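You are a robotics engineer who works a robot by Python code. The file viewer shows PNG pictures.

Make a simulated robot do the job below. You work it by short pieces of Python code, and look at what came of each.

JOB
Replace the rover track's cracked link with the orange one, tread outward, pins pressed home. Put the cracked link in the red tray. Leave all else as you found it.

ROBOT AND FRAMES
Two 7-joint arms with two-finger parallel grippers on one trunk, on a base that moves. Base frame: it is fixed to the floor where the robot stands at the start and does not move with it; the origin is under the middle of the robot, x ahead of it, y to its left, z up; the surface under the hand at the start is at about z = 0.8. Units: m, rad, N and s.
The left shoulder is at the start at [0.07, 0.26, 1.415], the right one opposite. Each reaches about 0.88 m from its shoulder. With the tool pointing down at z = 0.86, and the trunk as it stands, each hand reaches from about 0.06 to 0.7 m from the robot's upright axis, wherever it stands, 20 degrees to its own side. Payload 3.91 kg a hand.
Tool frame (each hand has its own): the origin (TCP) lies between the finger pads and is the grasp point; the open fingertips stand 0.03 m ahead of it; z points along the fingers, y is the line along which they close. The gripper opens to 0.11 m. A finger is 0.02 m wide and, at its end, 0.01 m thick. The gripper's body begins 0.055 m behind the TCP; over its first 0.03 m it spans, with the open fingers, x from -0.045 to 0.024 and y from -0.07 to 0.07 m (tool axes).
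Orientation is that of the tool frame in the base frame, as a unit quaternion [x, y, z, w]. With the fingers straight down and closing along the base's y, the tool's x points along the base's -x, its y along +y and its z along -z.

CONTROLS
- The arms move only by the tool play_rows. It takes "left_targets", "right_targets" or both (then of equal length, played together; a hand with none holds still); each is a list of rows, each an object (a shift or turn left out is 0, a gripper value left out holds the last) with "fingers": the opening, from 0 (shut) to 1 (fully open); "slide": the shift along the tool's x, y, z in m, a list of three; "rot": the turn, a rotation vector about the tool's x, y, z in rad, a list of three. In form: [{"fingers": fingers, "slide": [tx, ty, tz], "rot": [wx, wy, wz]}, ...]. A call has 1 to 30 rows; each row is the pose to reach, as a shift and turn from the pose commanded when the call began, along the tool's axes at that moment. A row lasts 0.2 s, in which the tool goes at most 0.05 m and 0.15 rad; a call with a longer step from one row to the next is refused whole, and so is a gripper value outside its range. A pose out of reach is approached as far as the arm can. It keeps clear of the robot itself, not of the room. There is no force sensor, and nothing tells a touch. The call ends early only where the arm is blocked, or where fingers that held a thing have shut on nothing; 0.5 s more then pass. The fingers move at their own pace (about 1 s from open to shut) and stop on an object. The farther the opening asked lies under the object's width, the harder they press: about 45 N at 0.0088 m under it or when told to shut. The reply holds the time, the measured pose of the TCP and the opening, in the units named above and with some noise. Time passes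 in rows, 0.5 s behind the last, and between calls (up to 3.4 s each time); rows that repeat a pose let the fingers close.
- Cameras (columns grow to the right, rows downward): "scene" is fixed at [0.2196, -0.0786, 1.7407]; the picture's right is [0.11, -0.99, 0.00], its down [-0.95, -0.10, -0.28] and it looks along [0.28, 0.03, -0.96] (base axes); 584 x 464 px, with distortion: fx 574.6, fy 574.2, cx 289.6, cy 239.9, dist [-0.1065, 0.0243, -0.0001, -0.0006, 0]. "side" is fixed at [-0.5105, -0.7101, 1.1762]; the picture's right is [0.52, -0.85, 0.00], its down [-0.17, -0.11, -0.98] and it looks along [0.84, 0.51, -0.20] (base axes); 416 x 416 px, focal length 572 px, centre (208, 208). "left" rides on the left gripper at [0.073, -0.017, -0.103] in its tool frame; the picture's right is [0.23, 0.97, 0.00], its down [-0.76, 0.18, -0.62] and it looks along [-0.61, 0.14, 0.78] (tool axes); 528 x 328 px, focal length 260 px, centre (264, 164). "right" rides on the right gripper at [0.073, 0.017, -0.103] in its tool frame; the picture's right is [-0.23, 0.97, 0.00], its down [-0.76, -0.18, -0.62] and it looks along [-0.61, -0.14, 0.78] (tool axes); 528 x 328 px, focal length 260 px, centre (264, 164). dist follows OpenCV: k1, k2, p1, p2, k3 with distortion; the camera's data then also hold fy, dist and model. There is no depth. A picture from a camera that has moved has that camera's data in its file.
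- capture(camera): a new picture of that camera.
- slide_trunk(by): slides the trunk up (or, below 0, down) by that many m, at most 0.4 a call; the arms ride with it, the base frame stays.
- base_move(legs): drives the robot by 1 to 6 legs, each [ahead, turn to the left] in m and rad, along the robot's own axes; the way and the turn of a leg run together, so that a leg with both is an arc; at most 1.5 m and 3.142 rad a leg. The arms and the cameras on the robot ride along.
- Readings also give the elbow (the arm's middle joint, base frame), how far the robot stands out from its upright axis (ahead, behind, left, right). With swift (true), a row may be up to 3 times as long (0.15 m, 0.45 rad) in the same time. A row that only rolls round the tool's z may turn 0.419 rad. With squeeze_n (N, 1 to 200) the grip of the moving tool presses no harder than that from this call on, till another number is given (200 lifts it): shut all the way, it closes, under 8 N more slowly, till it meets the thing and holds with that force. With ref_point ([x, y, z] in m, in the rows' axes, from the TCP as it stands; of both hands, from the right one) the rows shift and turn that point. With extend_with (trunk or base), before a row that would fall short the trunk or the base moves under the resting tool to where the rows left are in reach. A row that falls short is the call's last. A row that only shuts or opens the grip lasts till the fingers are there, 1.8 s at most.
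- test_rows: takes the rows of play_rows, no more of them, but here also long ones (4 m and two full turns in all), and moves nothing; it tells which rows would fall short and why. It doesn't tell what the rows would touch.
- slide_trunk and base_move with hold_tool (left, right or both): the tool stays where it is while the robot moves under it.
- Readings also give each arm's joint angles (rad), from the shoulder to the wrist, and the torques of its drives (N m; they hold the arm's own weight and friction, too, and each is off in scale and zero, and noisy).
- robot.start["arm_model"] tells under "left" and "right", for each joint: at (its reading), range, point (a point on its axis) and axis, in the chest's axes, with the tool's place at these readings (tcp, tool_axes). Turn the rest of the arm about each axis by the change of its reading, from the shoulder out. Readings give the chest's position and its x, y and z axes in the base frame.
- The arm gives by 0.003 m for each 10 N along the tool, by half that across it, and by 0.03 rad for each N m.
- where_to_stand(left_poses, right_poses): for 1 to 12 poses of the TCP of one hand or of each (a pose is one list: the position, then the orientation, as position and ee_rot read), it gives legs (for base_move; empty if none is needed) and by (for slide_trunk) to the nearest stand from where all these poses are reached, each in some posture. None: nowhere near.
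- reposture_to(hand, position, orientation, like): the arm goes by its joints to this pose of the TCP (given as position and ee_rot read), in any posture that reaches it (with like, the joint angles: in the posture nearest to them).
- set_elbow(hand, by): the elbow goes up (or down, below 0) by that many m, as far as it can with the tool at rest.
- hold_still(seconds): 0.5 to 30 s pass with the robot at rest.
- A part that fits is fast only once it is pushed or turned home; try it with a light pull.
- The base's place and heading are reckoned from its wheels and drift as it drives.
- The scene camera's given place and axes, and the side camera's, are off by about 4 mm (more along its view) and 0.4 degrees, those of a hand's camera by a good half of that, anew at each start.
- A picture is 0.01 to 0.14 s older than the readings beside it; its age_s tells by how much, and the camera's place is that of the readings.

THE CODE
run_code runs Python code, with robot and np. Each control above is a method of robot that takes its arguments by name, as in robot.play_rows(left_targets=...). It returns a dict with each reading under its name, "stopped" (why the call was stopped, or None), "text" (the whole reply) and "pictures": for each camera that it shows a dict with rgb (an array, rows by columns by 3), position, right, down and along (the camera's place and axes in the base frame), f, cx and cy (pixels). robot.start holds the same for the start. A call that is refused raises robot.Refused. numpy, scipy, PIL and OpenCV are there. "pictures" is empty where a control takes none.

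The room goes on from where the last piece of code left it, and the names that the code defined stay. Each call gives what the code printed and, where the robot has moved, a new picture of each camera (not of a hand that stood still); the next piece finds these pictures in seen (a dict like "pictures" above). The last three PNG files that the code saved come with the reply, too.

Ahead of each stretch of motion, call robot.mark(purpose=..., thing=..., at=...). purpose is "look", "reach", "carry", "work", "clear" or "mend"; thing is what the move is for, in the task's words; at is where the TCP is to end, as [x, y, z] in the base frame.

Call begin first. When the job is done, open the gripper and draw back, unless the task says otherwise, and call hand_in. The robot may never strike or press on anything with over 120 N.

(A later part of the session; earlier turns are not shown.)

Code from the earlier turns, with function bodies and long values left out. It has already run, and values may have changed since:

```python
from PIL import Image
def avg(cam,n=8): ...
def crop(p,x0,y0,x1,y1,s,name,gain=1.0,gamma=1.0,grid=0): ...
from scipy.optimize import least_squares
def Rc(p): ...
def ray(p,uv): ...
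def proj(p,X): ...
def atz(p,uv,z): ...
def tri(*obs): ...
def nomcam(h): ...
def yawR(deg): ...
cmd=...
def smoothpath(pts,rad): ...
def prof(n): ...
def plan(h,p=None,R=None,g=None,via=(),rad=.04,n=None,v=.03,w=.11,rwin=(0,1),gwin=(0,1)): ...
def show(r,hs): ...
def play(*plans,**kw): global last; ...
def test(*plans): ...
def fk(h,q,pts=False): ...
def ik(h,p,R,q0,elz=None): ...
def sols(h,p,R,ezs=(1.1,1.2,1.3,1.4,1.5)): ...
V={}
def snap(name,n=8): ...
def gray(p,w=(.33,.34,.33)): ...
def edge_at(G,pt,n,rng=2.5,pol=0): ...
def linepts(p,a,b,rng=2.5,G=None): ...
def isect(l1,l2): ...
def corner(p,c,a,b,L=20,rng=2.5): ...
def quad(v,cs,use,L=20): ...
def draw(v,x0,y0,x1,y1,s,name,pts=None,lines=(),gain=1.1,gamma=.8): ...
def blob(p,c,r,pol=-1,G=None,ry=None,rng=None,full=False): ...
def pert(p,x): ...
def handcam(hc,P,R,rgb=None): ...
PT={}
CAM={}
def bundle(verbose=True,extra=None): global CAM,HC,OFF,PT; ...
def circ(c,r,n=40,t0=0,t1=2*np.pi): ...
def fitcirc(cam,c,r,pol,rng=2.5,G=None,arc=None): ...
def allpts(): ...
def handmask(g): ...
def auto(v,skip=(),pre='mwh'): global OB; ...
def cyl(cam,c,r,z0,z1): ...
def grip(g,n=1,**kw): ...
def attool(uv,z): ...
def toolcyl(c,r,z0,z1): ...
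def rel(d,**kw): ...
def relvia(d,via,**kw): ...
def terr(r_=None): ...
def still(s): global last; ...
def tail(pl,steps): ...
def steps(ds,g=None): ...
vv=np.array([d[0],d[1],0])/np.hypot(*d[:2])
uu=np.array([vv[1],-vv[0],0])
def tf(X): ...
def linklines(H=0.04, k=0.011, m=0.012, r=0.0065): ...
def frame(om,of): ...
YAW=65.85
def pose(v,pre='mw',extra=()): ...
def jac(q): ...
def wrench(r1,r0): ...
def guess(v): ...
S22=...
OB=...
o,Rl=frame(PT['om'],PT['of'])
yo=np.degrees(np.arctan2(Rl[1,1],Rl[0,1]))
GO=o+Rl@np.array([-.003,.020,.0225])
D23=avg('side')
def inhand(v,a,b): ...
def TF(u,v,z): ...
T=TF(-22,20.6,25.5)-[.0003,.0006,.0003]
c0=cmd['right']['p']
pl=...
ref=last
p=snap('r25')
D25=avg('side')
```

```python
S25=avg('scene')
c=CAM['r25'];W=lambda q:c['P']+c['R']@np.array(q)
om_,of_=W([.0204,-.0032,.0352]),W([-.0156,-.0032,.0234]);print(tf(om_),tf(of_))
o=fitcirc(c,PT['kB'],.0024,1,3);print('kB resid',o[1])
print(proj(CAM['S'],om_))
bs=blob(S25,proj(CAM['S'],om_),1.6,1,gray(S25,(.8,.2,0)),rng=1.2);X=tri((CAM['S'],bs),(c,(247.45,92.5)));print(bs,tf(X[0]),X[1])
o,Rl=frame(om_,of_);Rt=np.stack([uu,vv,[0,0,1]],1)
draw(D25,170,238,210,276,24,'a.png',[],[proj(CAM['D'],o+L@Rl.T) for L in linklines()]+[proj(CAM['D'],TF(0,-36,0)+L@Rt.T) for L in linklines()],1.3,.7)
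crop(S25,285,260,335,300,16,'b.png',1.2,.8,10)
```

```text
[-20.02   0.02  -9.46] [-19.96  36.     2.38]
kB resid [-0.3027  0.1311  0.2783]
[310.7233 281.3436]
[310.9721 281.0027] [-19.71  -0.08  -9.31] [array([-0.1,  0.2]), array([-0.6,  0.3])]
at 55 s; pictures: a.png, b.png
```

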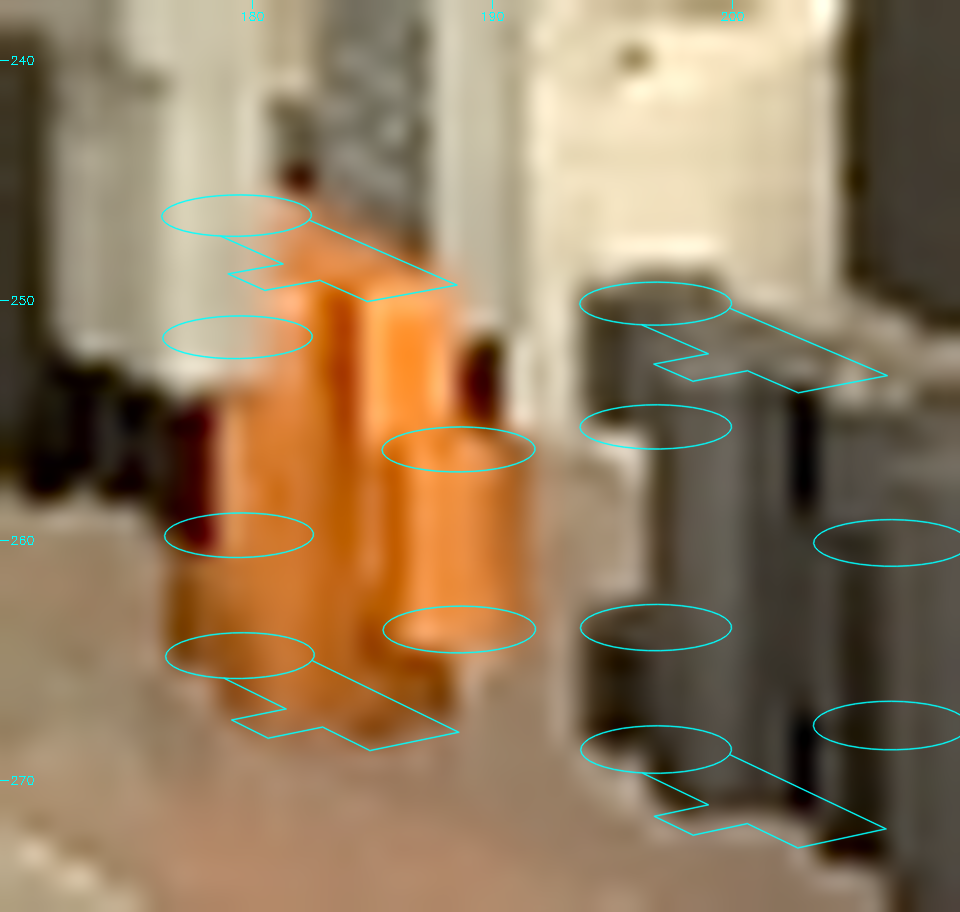

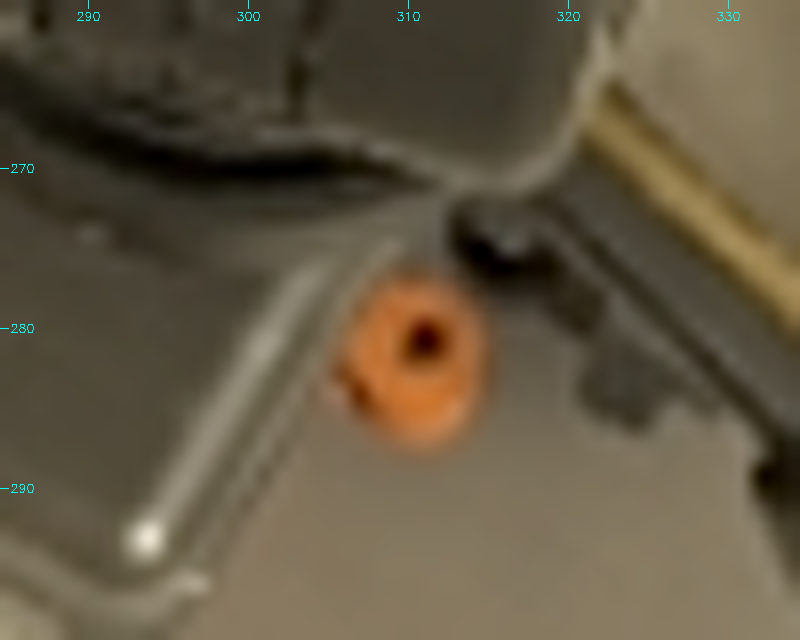

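```python
def state(v,kb=True):
    p=snap(v);auto(v);c=pose(v)
    if kb:
        o=fitcirc(c,PT['kB'],.0024,1,2)
        if o is not None and o[2]<.2: print('kB',o[1]);c=pose(v,extra=[(v,'kB',o[0],.2)])
    return c
def linkstate(v,kb=True):
    c=state(v,kb);W=lambda q:c['P']+c['R']@np.array(q)
    fa=blob(V[v],(262,154.3),4,1,gray(V[v],(.6,.3,.1)),ry=3)
    a,b=tf(W(attool(fa,.0234))),tf(W([.0204,-.0032,.0234]));print('fork px',fa,'link A end',a,'B end',b);return a,b
r=play(steps([[0,-.002,.001],[0,-.0045,.002],[0,-.0055,.0022]]));terr();wrench(last,ref)
a,b=linkstate('r26');crop(V['r26'],170,50,320,210,6.5,'a.png',1.3,.8,10)
```

```text
t 55.3 stopped None
right pos [0.4335, -0.0713, 0.8709] err mm [0.4 2.2 1.8] rot err [-0.0017 -0.0011 -0.0033] open 0.0146
   q [1.176, 0.108, -2.018, 1.426, -1.031, -0.323, 1.744] tau [17.89, -1.54, 4.76, 0.35, 0.17, -0.14, -0.11] elbow [0.4153, -0.2742, 1.2563]
chest [-0.0006, 0.0002, 1.4152]
tool err mm: read [-2.2  0.6 -1.8] fk [-1.5  0.8 -1.4]
force on hand u,v,z [-0.6  0.2  1.7] torque [-0.18 -0.08 -0.14] point force [-0.2 -0.2  1.6]
cam in cmd frame [ 0.0702  0.0182 -0.1023] fk-cmd [-0.0007  0.0019  0.0016]
r26 [('m10', [0.2, 1.9, -0.8]), ('m16', [-0.0, 2.4, -0.8]), ('m8', [0.2, 1.0, -0.7]), ('m9', [0.3, 1.3, -0.7]), ('wr1', [0.0, 1.9, 0.9]), ('m7', [0.2, 0.6, -0.6])]
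r26 pose-cmd [-0.2  1.6  1.6  0.  -2.4 -3.3] cost 3.9 6 TCP in track frame [-17.38  21.31  24.57]
kB [-0.3686  0.3299  0.2595]
r26 pose-cmd [-0.4  1.6  1.5 -1.2 -3.6 -2.8] cost 8.6 7 TCP in track frame [-17.56  21.24  24.49]
fork px [261.9632 154.3388] link A end [-14.23  36.8    1.1 ] B end [-14.33   0.85   1.09]
at 55 s; pictures: scene, right, side, a.png
```

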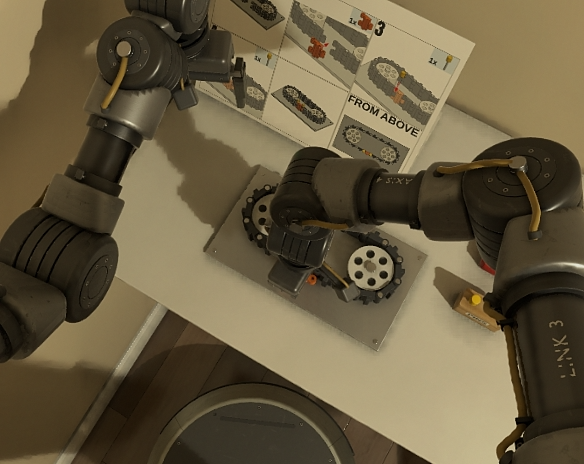

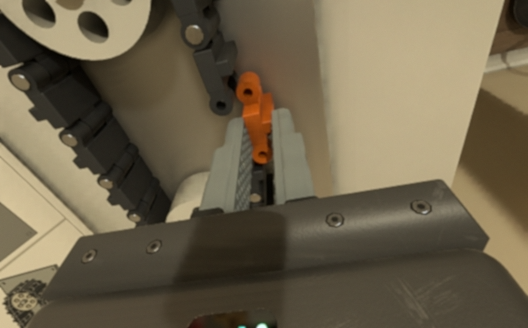

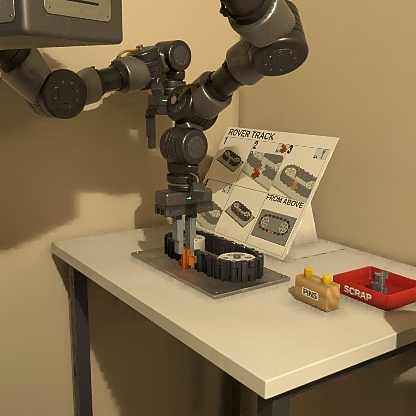

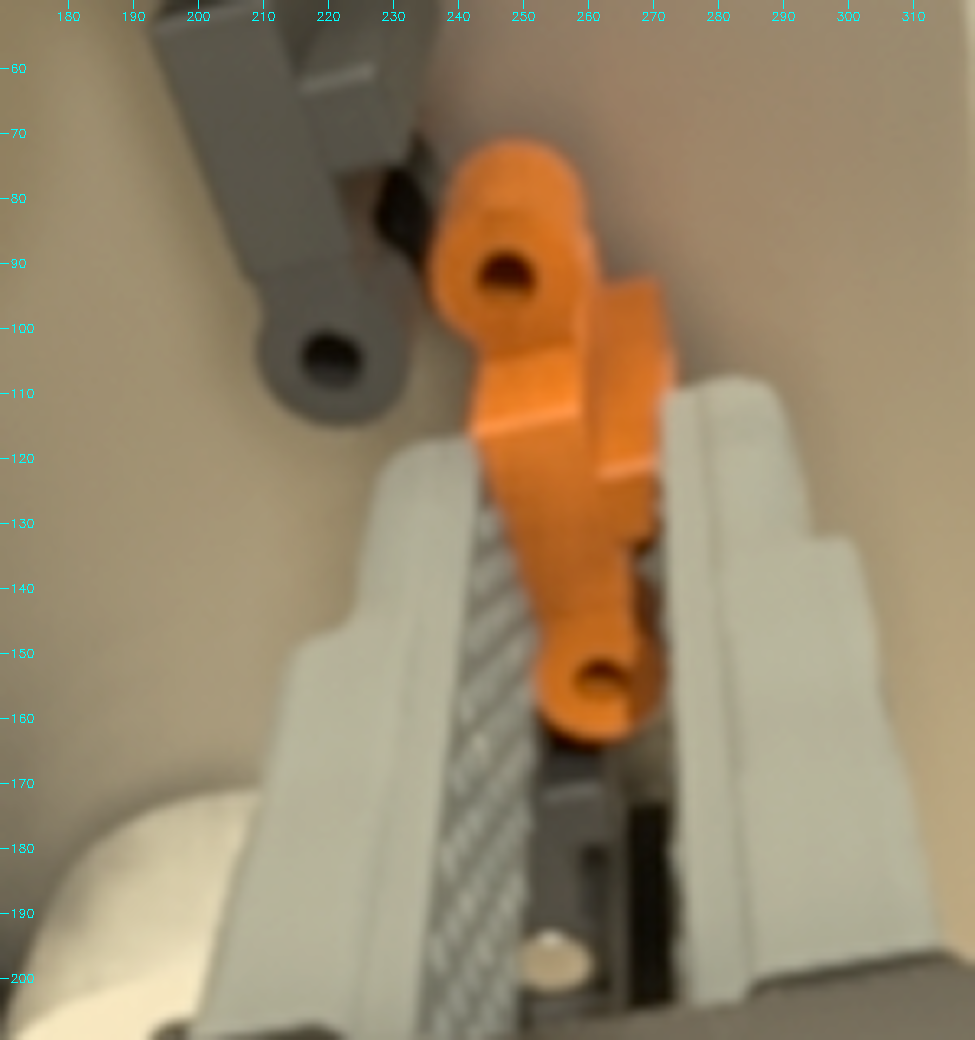

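```python
r=play(steps([[.0006,-.0007,.0008],[.0007,-.003,.0009],[.0007,-.0055,.0009],[.0007,-.007,.0009]]));terr();wrench(last,ref)
a,b=linkstate('r27');crop(V['r27'],170,50,320,210,6.5,'a.png',1.3,.8,10)
```

```text
t 56.4 stopped None
right pos [0.4388, -0.0743, 0.87] err mm [-0.4  2.7  1.8] rot err [ 0.0011 -0.0017 -0.0033] open 0.0146
   q [1.178, 0.113, -2.016, 1.41, -1.025, -0.309, 1.723] tau [16.96, 0.67, 3.79, -0.62, 0.09, -0.43, -0.08] elbow [0.4159, -0.2744, 1.2586]
chest [-0.001, 0.0004, 1.4151]
tool err mm: read [-2.3  1.5 -1.8] fk [-2.1  1.9 -2. ]
force on hand u,v,z [-2.9  3.   5.2] torque [-0.92 -0.27 -0.09] point force [-1.9 -0.   6.3]
cam in cmd frame [ 0.0707  0.0186 -0.1035] fk-cmd [-0.0019  0.0031  0.0021]
r27 [('m1', [-0.4, -0.1, -0.0]), ('m10', [0.4, 0.2, -0.7]), ('m16', [-0.3, 0.6, -0.8]), ('m9', [0.1, -0.2, -0.7]), ('wr1', [0.1, 0.4, 0.9])]
r27 pose-cmd [-0.8  2.6  2.2  0.9 -2.2 -2.8] cost 0.8 5 TCP in track frame [-11.34  21.31  24.26]
kB [-0.4455  0.1169  0.2739]
r27 pose-cmd [-1.   2.7  2.2  0.1 -2.4 -2.5] cost 5.0 6 TCP in track frame [-11.51  21.28  24.35]
fork px [261.9902 154.3457] link A end [-8.24 36.86  0.97] B end [-8.31  0.9   0.93]
at 56 s; pictures: scene, right, side, a.png
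```

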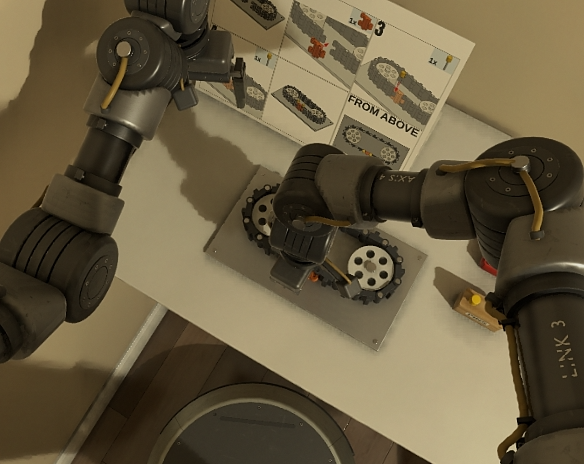

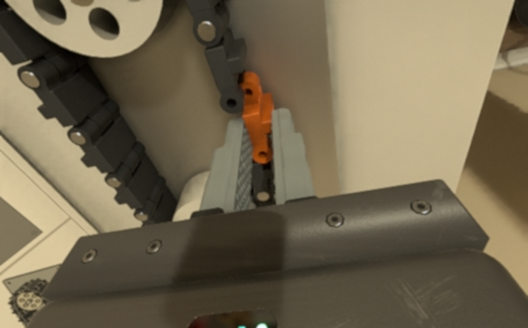

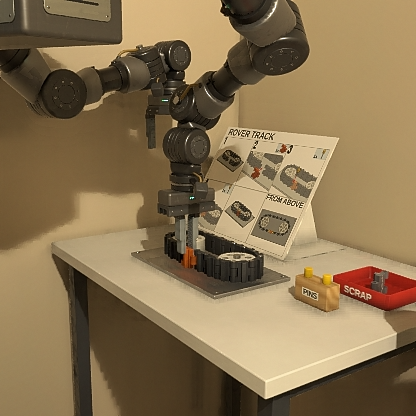

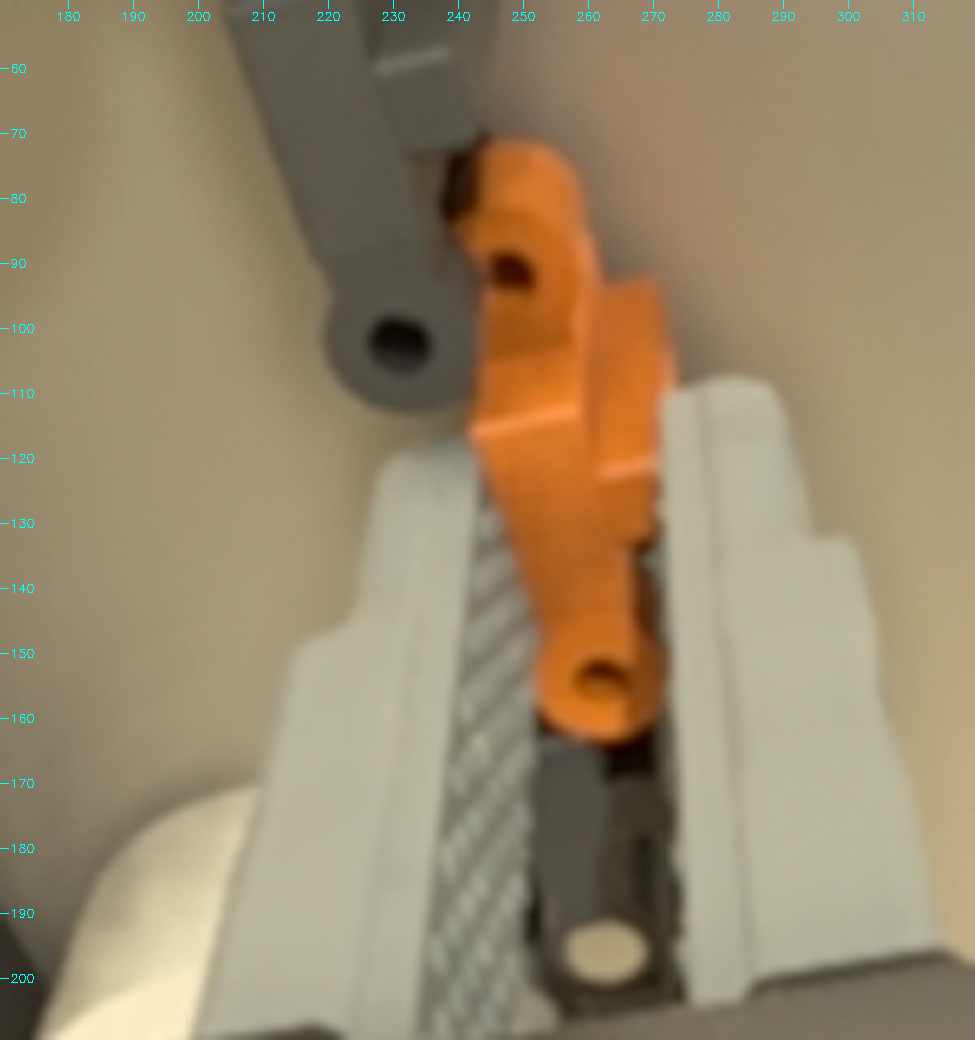

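```python
ZL=.0243
def linkstate(v,kb=True):
    c=state(v,kb);W=lambda q:c['P']+c['R']@np.array(q)
    fa=blob(V[v],(262,154.3),4,1,gray(V[v],(.6,.3,.1)),ry=3)
    a,b=tf(W(attool(fa,ZL))),tf(W(attool((247.45,92.5),ZL+.0118)));print('fork px',fa,'link A end',a,'B end',b);return a,b
r=play(steps([[.0002,0,-.0013],[.0002,-.0005,-.0015],[.0002,-.001,-.0015]]));terr();wrench(last,ref)
a,b=linkstate('r28');crop(V['r28'],170,50,320,210,6.5,'a.png',1.3,.8,10)
```

```text
t 57.1 stopped None
right pos [0.4391, -0.0763, 0.8697] err mm [-1.   1.3  0. ] rot err [ 0.0011 -0.0017 -0.0033] open 0.0146
   q [1.18, 0.117, -2.016, 1.414, -1.025, -0.314, 1.724] tau [17.92, 0.0, 4.22, 0.43, -0.02, -0.1, -0.08] elbow [0.4166, -0.2764, 1.2574]
chest [-0.0004, 0.0002, 1.415]
tool err mm: read [-0.8  1.4 -0. ] fk [-1.2  0.9 -1.2]
force on hand u,v,z [-1.   4.4  0.4] torque [-1.11 -0.21 -0.11] point force [-0.4  0.7  1.9]
cam in cmd frame [ 0.0724  0.0185 -0.1029] fk-cmd [-0.0007  0.0017  0.0012]
r28 [('m10', [1.0, -1.3, -0.8]), ('m16', [0.1, -1.0, -0.8]), ('m8', [0.6, -1.7, -0.6]), ('m9', [0.7, -1.5, -0.7]), ('wr1', [0.5, -1.3, 0.9])]
r28 pose-cmd [-0.9  1.6  1.1  1.7 -3.2 -3.4] cost 3.8 5 TCP in track frame [-9.97 20.14 24.67]
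kB [-0.1332  0.4058  0.1755]
r28 pose-cmd [-1.   1.6  0.9  0.8 -4.9 -2.6] cost 6.7 6 TCP in track frame [-10.07  20.07  24.46]
fork px [261.895  154.3236] link A end [-6.53 36.31  0.22] B end [ -6.64   0.01 -11.68]
at 57 s; pictures: scene, side, a.png
```

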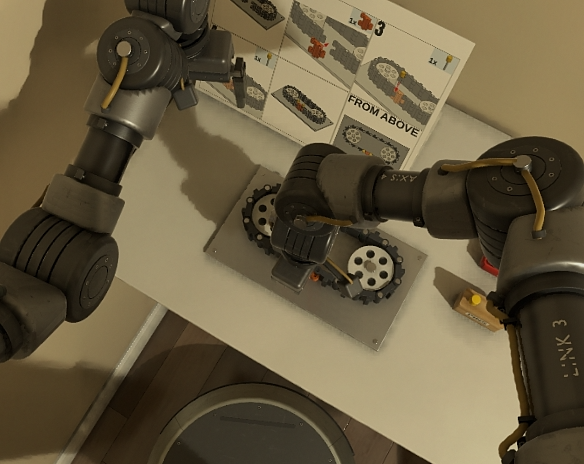

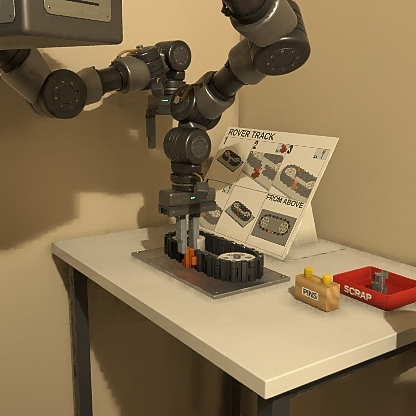

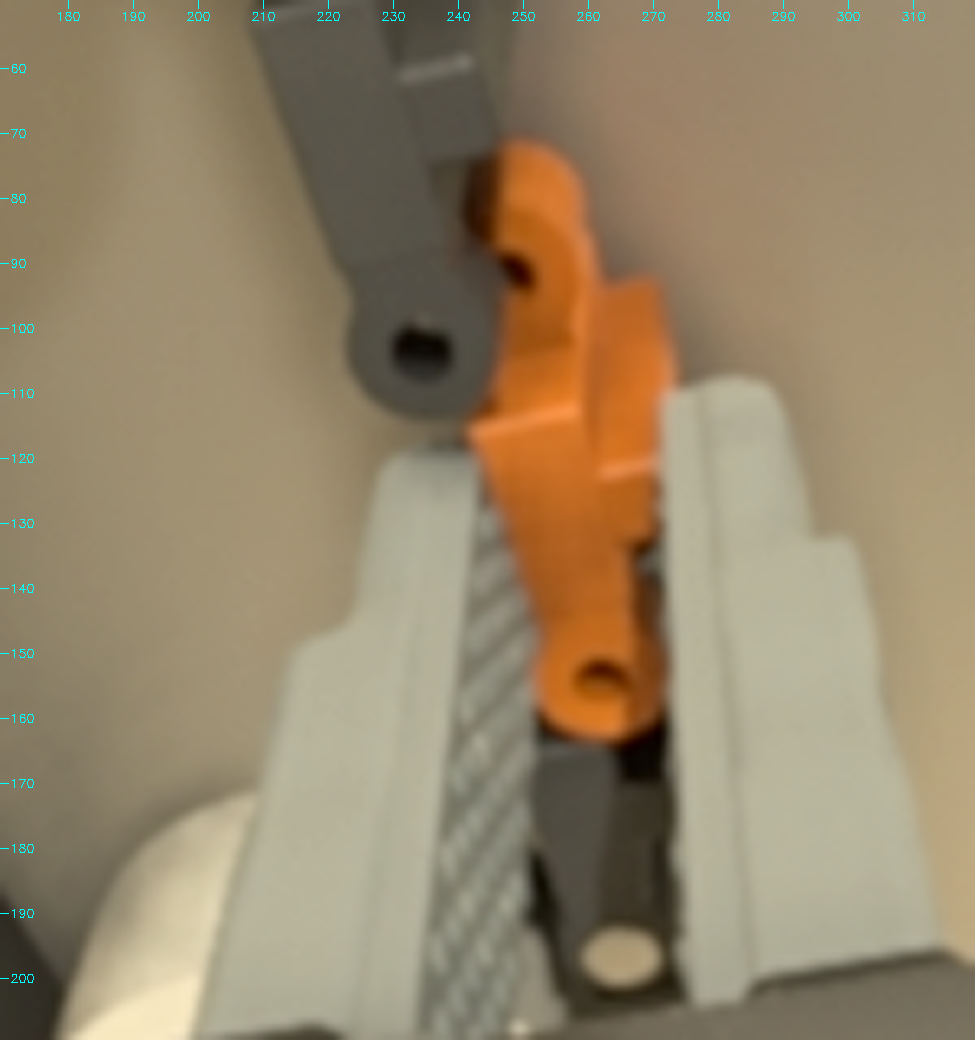

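```python
r=play(steps([[0,-.002,0],[0,-.0045,0],[0,-.0058,0],[0,-.0062,0]]));terr();wrench(last,ref)
a,b=linkstate('r29');crop(V['r29'],200,50,310,210,7,'a.png',1.3,.8,10)
```

```text
t 58.2 stopped None
right pos [0.4451, -0.0796, 0.8706] err mm [-0.6  0.5  0.9] rot err [ 0.0011 -0.0017 -0.0033] open 0.0146
   q [1.182, 0.12, -2.016, 1.395, -1.021, -0.3, 1.705] tau [18.59, -0.14, 4.39, 0.09, 0.03, -0.12, -0.04] elbow [0.4144, -0.277, 1.2593]
chest [-0.0006, 0.0002, 1.4151]
tool err mm: read [-0.2  0.8 -0.9] fk [-0.5  0.7 -0.5]
force on hand u,v,z [-2.   3.1  0.3] torque [-0.79 -0.36 -0.08] point force [-0.8  0.5  1.2]
cam in cmd frame [ 0.0716  0.0173 -0.1019] fk-cmd [-0.001   0.001   0.0006]
r29 [('m10', [0.0, -0.2, -0.7]), ('m16', [-0.2, -0.3, -0.9]), ('m8', [0.4, -0.4, -0.4]), ('m9', [-0.1, -0.4, -0.7]), ('m7', [0.0, -0.2, -0.6])]
r29 pose-cmd [-0.6  0.7  1.1  1.3 -2.  -3.8] cost 2.2 5 TCP in track frame [-3.14 19.39 24.72]
kB [-0.0026  0.1076  0.3558]
r29 pose-cmd [-0.6  0.6  1.1  1.1 -2.4 -3.6] cost 2.4 6 TCP in track frame [-3.15 19.37 24.67]
fork px [262.0496 154.3635] link A end [ 0.25 35.64  0.41] B end [  0.16  -0.72 -11.46]
at 58 s; pictures: scene, right, side, a.png
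```

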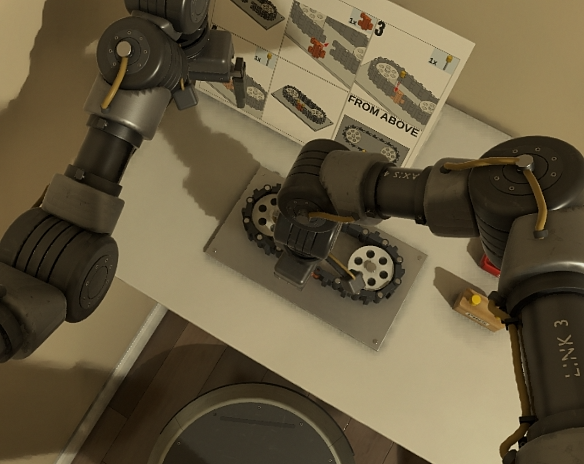

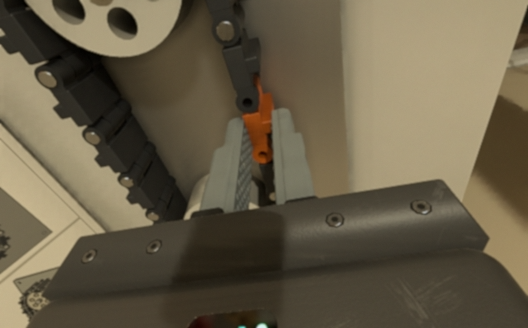

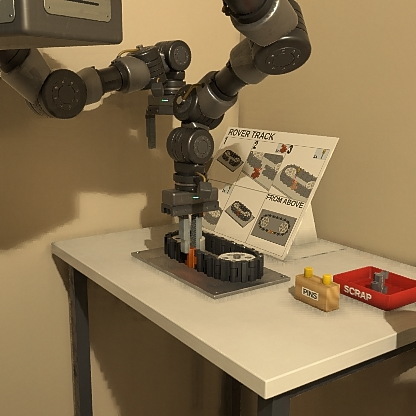

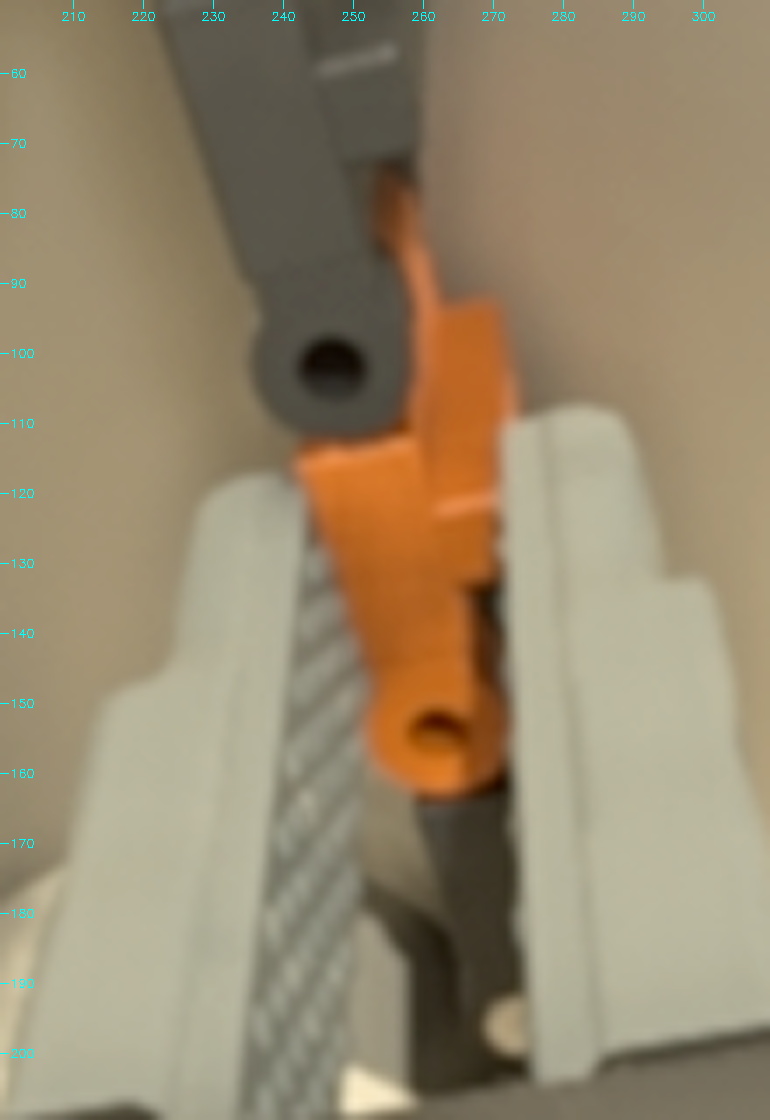

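```python
CL=cmd['right']['p'].copy()
robot.mark(purpose='clear',thing='orange link in the track',at=CL.tolist())
grip(.028)
c=state('r30')
fa=blob(V['r30'],(262,154.3),4,1,gray(V['r30'],(.6,.3,.1)),ry=3);print(fa,tf(atz(c,fa,PT['kB'][2])))
draw('r30',215,70,300,205,8,'a.png',[],[proj(c,TF(0,-.3,0)+L@Rt.T) for L in (linklines()[0],linklines()[6])],1.3,.8)
crop(V['r30'],215,70,300,205,8,'b.png',1.3,.8,10)
```

```text
t 59.0 stopped None
right pos [0.445, -0.0806, 0.8704] err mm [-0.7 -0.5  0.7] rot err [ 0.0011 -0.0017 -0.0033] open 0.0276
   q [1.18, 0.122, -2.016, 1.395, -1.019, -0.3, 1.702] tau [18.8, -1.11, 5.1, 0.84, 0.04, -0.11, -0.02] elbow [0.4169, -0.2768, 1.2608]
chest [-0.0002, 0.0001, 1.4151]
cam in cmd frame [ 0.0735  0.0169 -0.1015] fk-cmd [-0.0012  0.0003 -0.0003]
r30 [('m10', [-0.5, 0.2, -0.6]), ('m16', [0.6, -0.2, -0.6]), ('m9', [-0.3, 0.4, -0.6])]
r30 pose-cmd [-0.3 -0.5 -0.   1.4 -1.3 -3.4] cost 0.9 3 TCP in track frame [-2.38 18.46 23.58]
kB [0.0614 0.0096 0.3311]
r30 pose-cmd [-0.3 -0.5 -0.1  1.4 -1.4 -3.4] cost 0.9 4 TCP in track frame [-2.35 18.46 23.54]
[262.5283 154.8463] [ 0.7  34.64  0.  ]
at 59 s; pictures: scene, right, side, a.png, b.png
```

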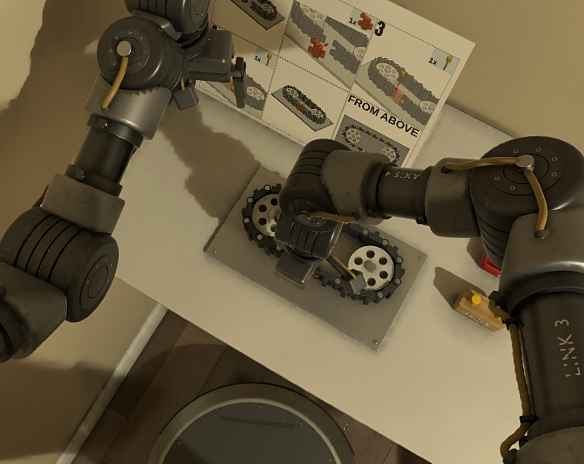

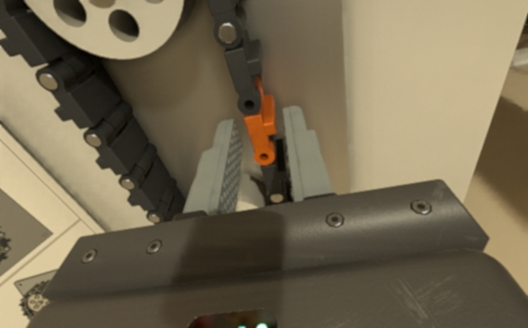

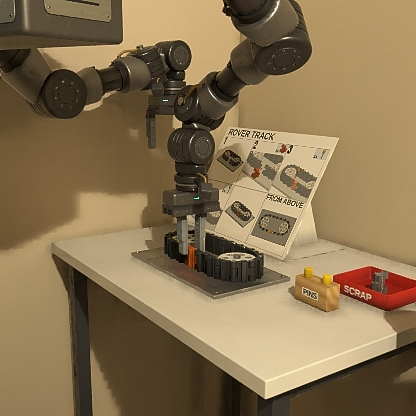

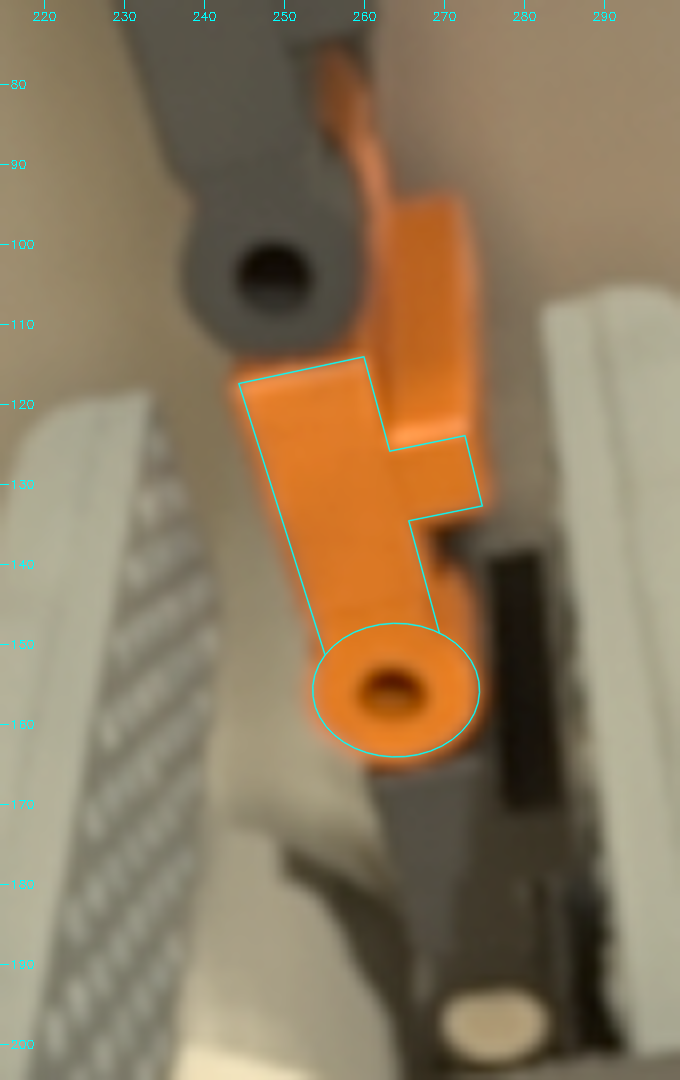

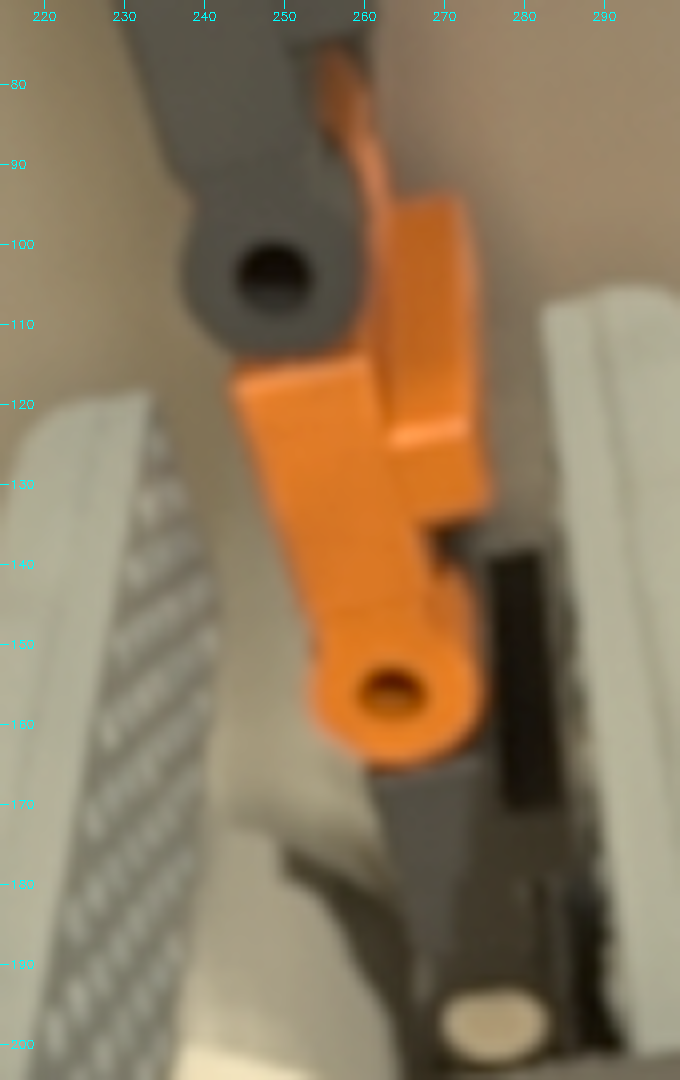

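```python
T=np.array([.4146,-.3514,.8772])
robot.mark(purpose='reach',thing='left pin in the PINS block',at=T.tolist())
r=play(tail(plan('right',T+[0,0,.003],g=.032,via=[[*CL[:2],.935],[*T[:2],.935]],rad=.03,v=.035,gwin=(.2,.6)),[[0,0,-.003]]));terr()
p=snap('r31');draw('r31',200,20,330,190,6,'a.png',[],[toolcyl((0,-.0002),.0073,.0167,.0327)])
S31=avg('scene');Image.fromarray(np.hstack([crop(q,280,240,340,295,10,'b.png',1.4,.7,10) for q in(S22,S31)])).save('b.png')
```

```text
t 62.4 stopped None
right pos [0.4169, -0.3494, 0.8746] err mm [ 2.3  2.  -2.6] rot err [ 0.0005 -0.0044 -0.0033] open 0.0305
   q [1.225, 0.771, -2.115, 1.676, -0.798, -0.321, 1.271] tau [16.41, 3.26, 4.54, 1.05, 0.05, -0.08, 0.03] elbow [0.3381, -0.5047, 1.3028]
chest [-0.0003, 0.0001, 1.4154]
tool err mm: read [-2.8 -1.3  2.6] fk [-2.4  1.4  1.9]
cam in cmd frame [ 0.0709  0.0181 -0.1001] fk-cmd [-0.0006  0.0028 -0.0015]
at 62 s; pictures: scene, right, side, a.png, b.png
```

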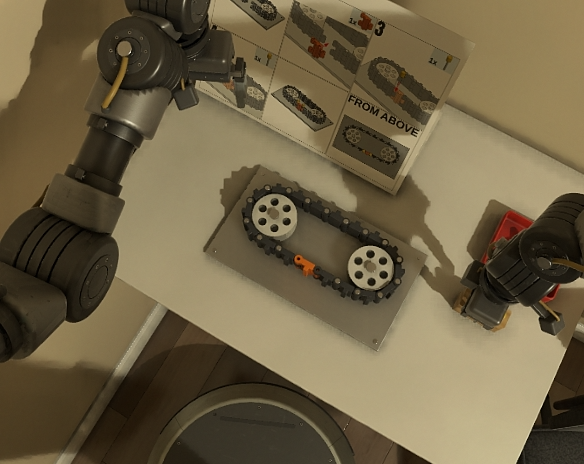

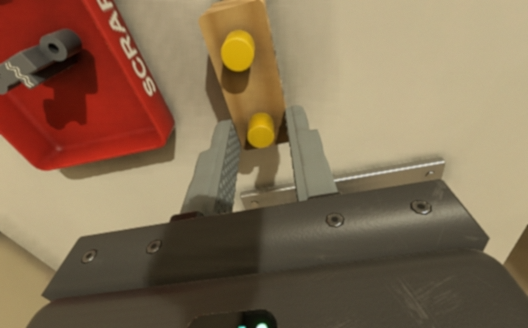

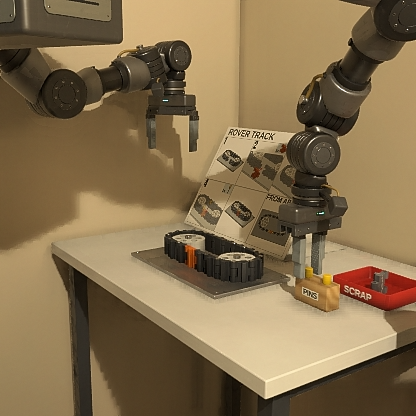

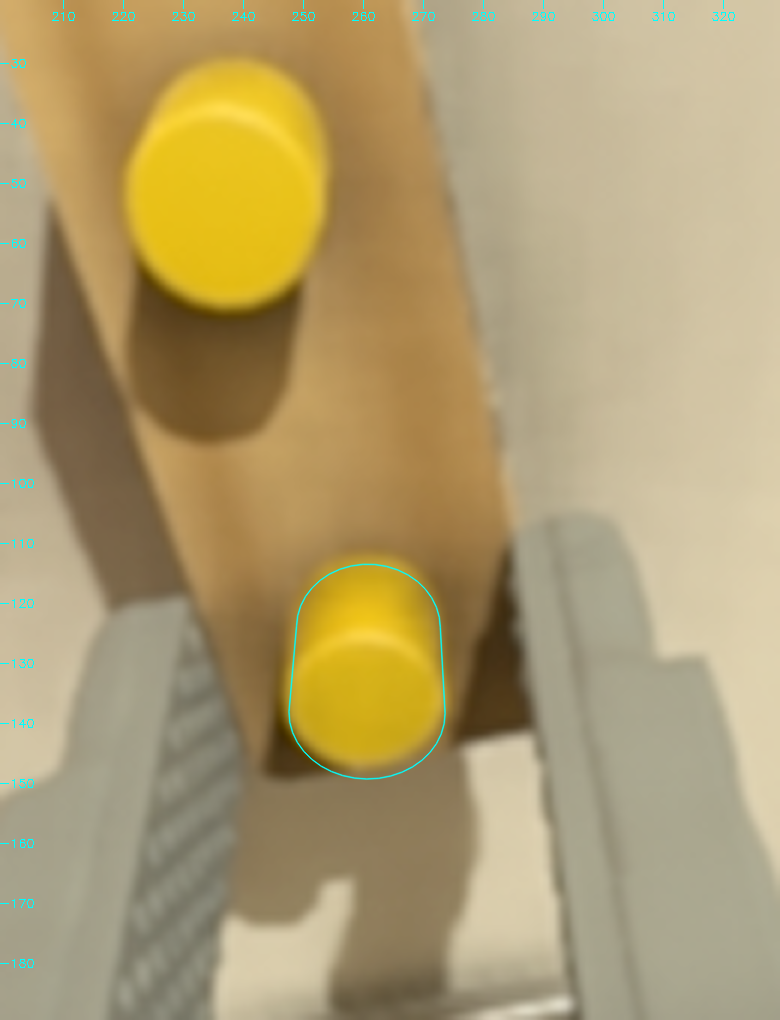

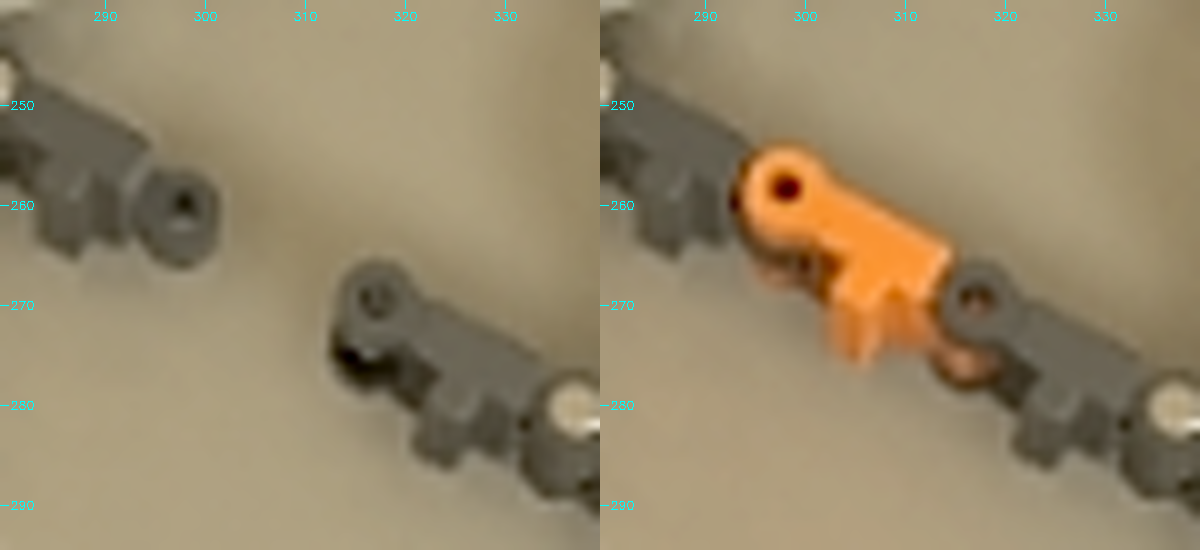

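```python
pl=steps([[.001,0,-.001],[.0017,0,-.0018]]);pl['rows'][0]['fingers']=.027/.11;pl['rows'][1]['fingers']=.022/.11;pl['g']=.022
play(pl);grip(0.);terr()
p=snap('r32')
def yel(p):a=p['rgb'].astype(float);return (a[...,0]+a[...,1])/2-a[...,2]
a1=draw('r32',225,80,295,170,9,'a.png',[],[toolcyl((0,-.0002),.0073,.0167,.0327)])
if .010<last['right_opening']<.016:
    c0=cmd['right']['p'].copy();T=TF(0,35.7,77)-[.0003,.0015,0]
    robot.mark(purpose='carry',thing='left pin, to the orange link',at=T.tolist())
    pl=tail(plan('right',T+[0,0,.006],via=[[*c0[:2],.955],[*T[:2],.955]],rad=.025,n=19),[[0,0,-.004],[0,0,-.002]])
    r=play(pl);terr();ref=last
    c=state('r33');crop(V['r33'],230,70,295,135,14,'b.png',1.1,.8,10)
    D33=avg('side');crop(D33,165,210,215,270,16,'c.png',1.2,.8,10)
```

```text
t 63.1 stopped None
right pos [0.4145, -0.3519, 0.8775] err mm [ 0.6  1.1 -1.5] rot err [ 0.0005 -0.0044 -0.0033] open 0.0216
   q [1.229, 0.782, -2.115, 1.684, -0.799, -0.323, 1.267] tau [16.48, 3.65, 4.48, 0.73, -0.08, -0.1, 0.04] elbow [0.3332, -0.5075, 1.3029]
chest [-0.0004, -0.0, 1.4154]
t 63.8 stopped None
right pos [0.4147, -0.352, 0.8773] err mm [ 0.8  1.  -1.7] rot err [ 0.0005 -0.0044 -0.0033] open 0.0134
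   q [1.229, 0.782, -2.115, 1.682, -0.798, -0.321, 1.267] tau [15.3, 3.0, 4.33, -0.04, -0.03, -0.01, -0.05] elbow [0.3332, -0.5075, 1.3029]
chest [-0.0004, 0.0001, 1.4154]
tool err mm: read [-1.2 -0.3  1.7] fk [-0.6  0.2  1.5]
cam in cmd frame [ 0.0727  0.0164 -0.0995] fk-cmd [-0.0003  0.0007 -0.0011]
t 68.3 stopped None
right pos [0.4554, -0.0667, 0.9233] err mm [1.  0.7 0.2] rot err [-0.0011  0.0017 -0.0016] open 0.0134
   q [1.286, 0.11, -1.986, 1.491, -1.105, -0.248, 1.805] tau [19.21, -1.16, 5.56, 0.51, 0.11, -0.02, -0.1] elbow [0.433, -0.2735, 1.2946]
chest [-0.0004, 0.0002, 1.4151]
tool err mm: read [-1.  -0.7 -0.2] fk [-0.3 -0.3  0.5]
cam in cmd frame [ 0.0709  0.0161 -0.1011] fk-cmd [-0.      0.0003 -0.0004]
r33 [('m10', [-0.3, -0.2, -0.6]), ('m8', [0.1, -0.2, -0.3]), ('m9', [-0.1, -0.1, -0.5]), ('m7', [-0.2, -0.3, -0.4]), ('m6', [-0.1, -0.3, -0.4])]
r33 pose-cmd [ 0.9  0.8  0.4 -0.5  1.4 -2. ] cost 1.2 5 TCP in track frame [ 0.86 35.34 77.44]
kB [ 0.0563 -0.0189  0.1475]
r33 pose-cmd [ 1.   0.8  0.4 -0.4  1.4 -1.9] cost 1.2 6 TCP in track frame [ 0.9  35.34 77.4 ]
at 68 s; pictures: scene, right, side, a.png, b.png, c.png
```

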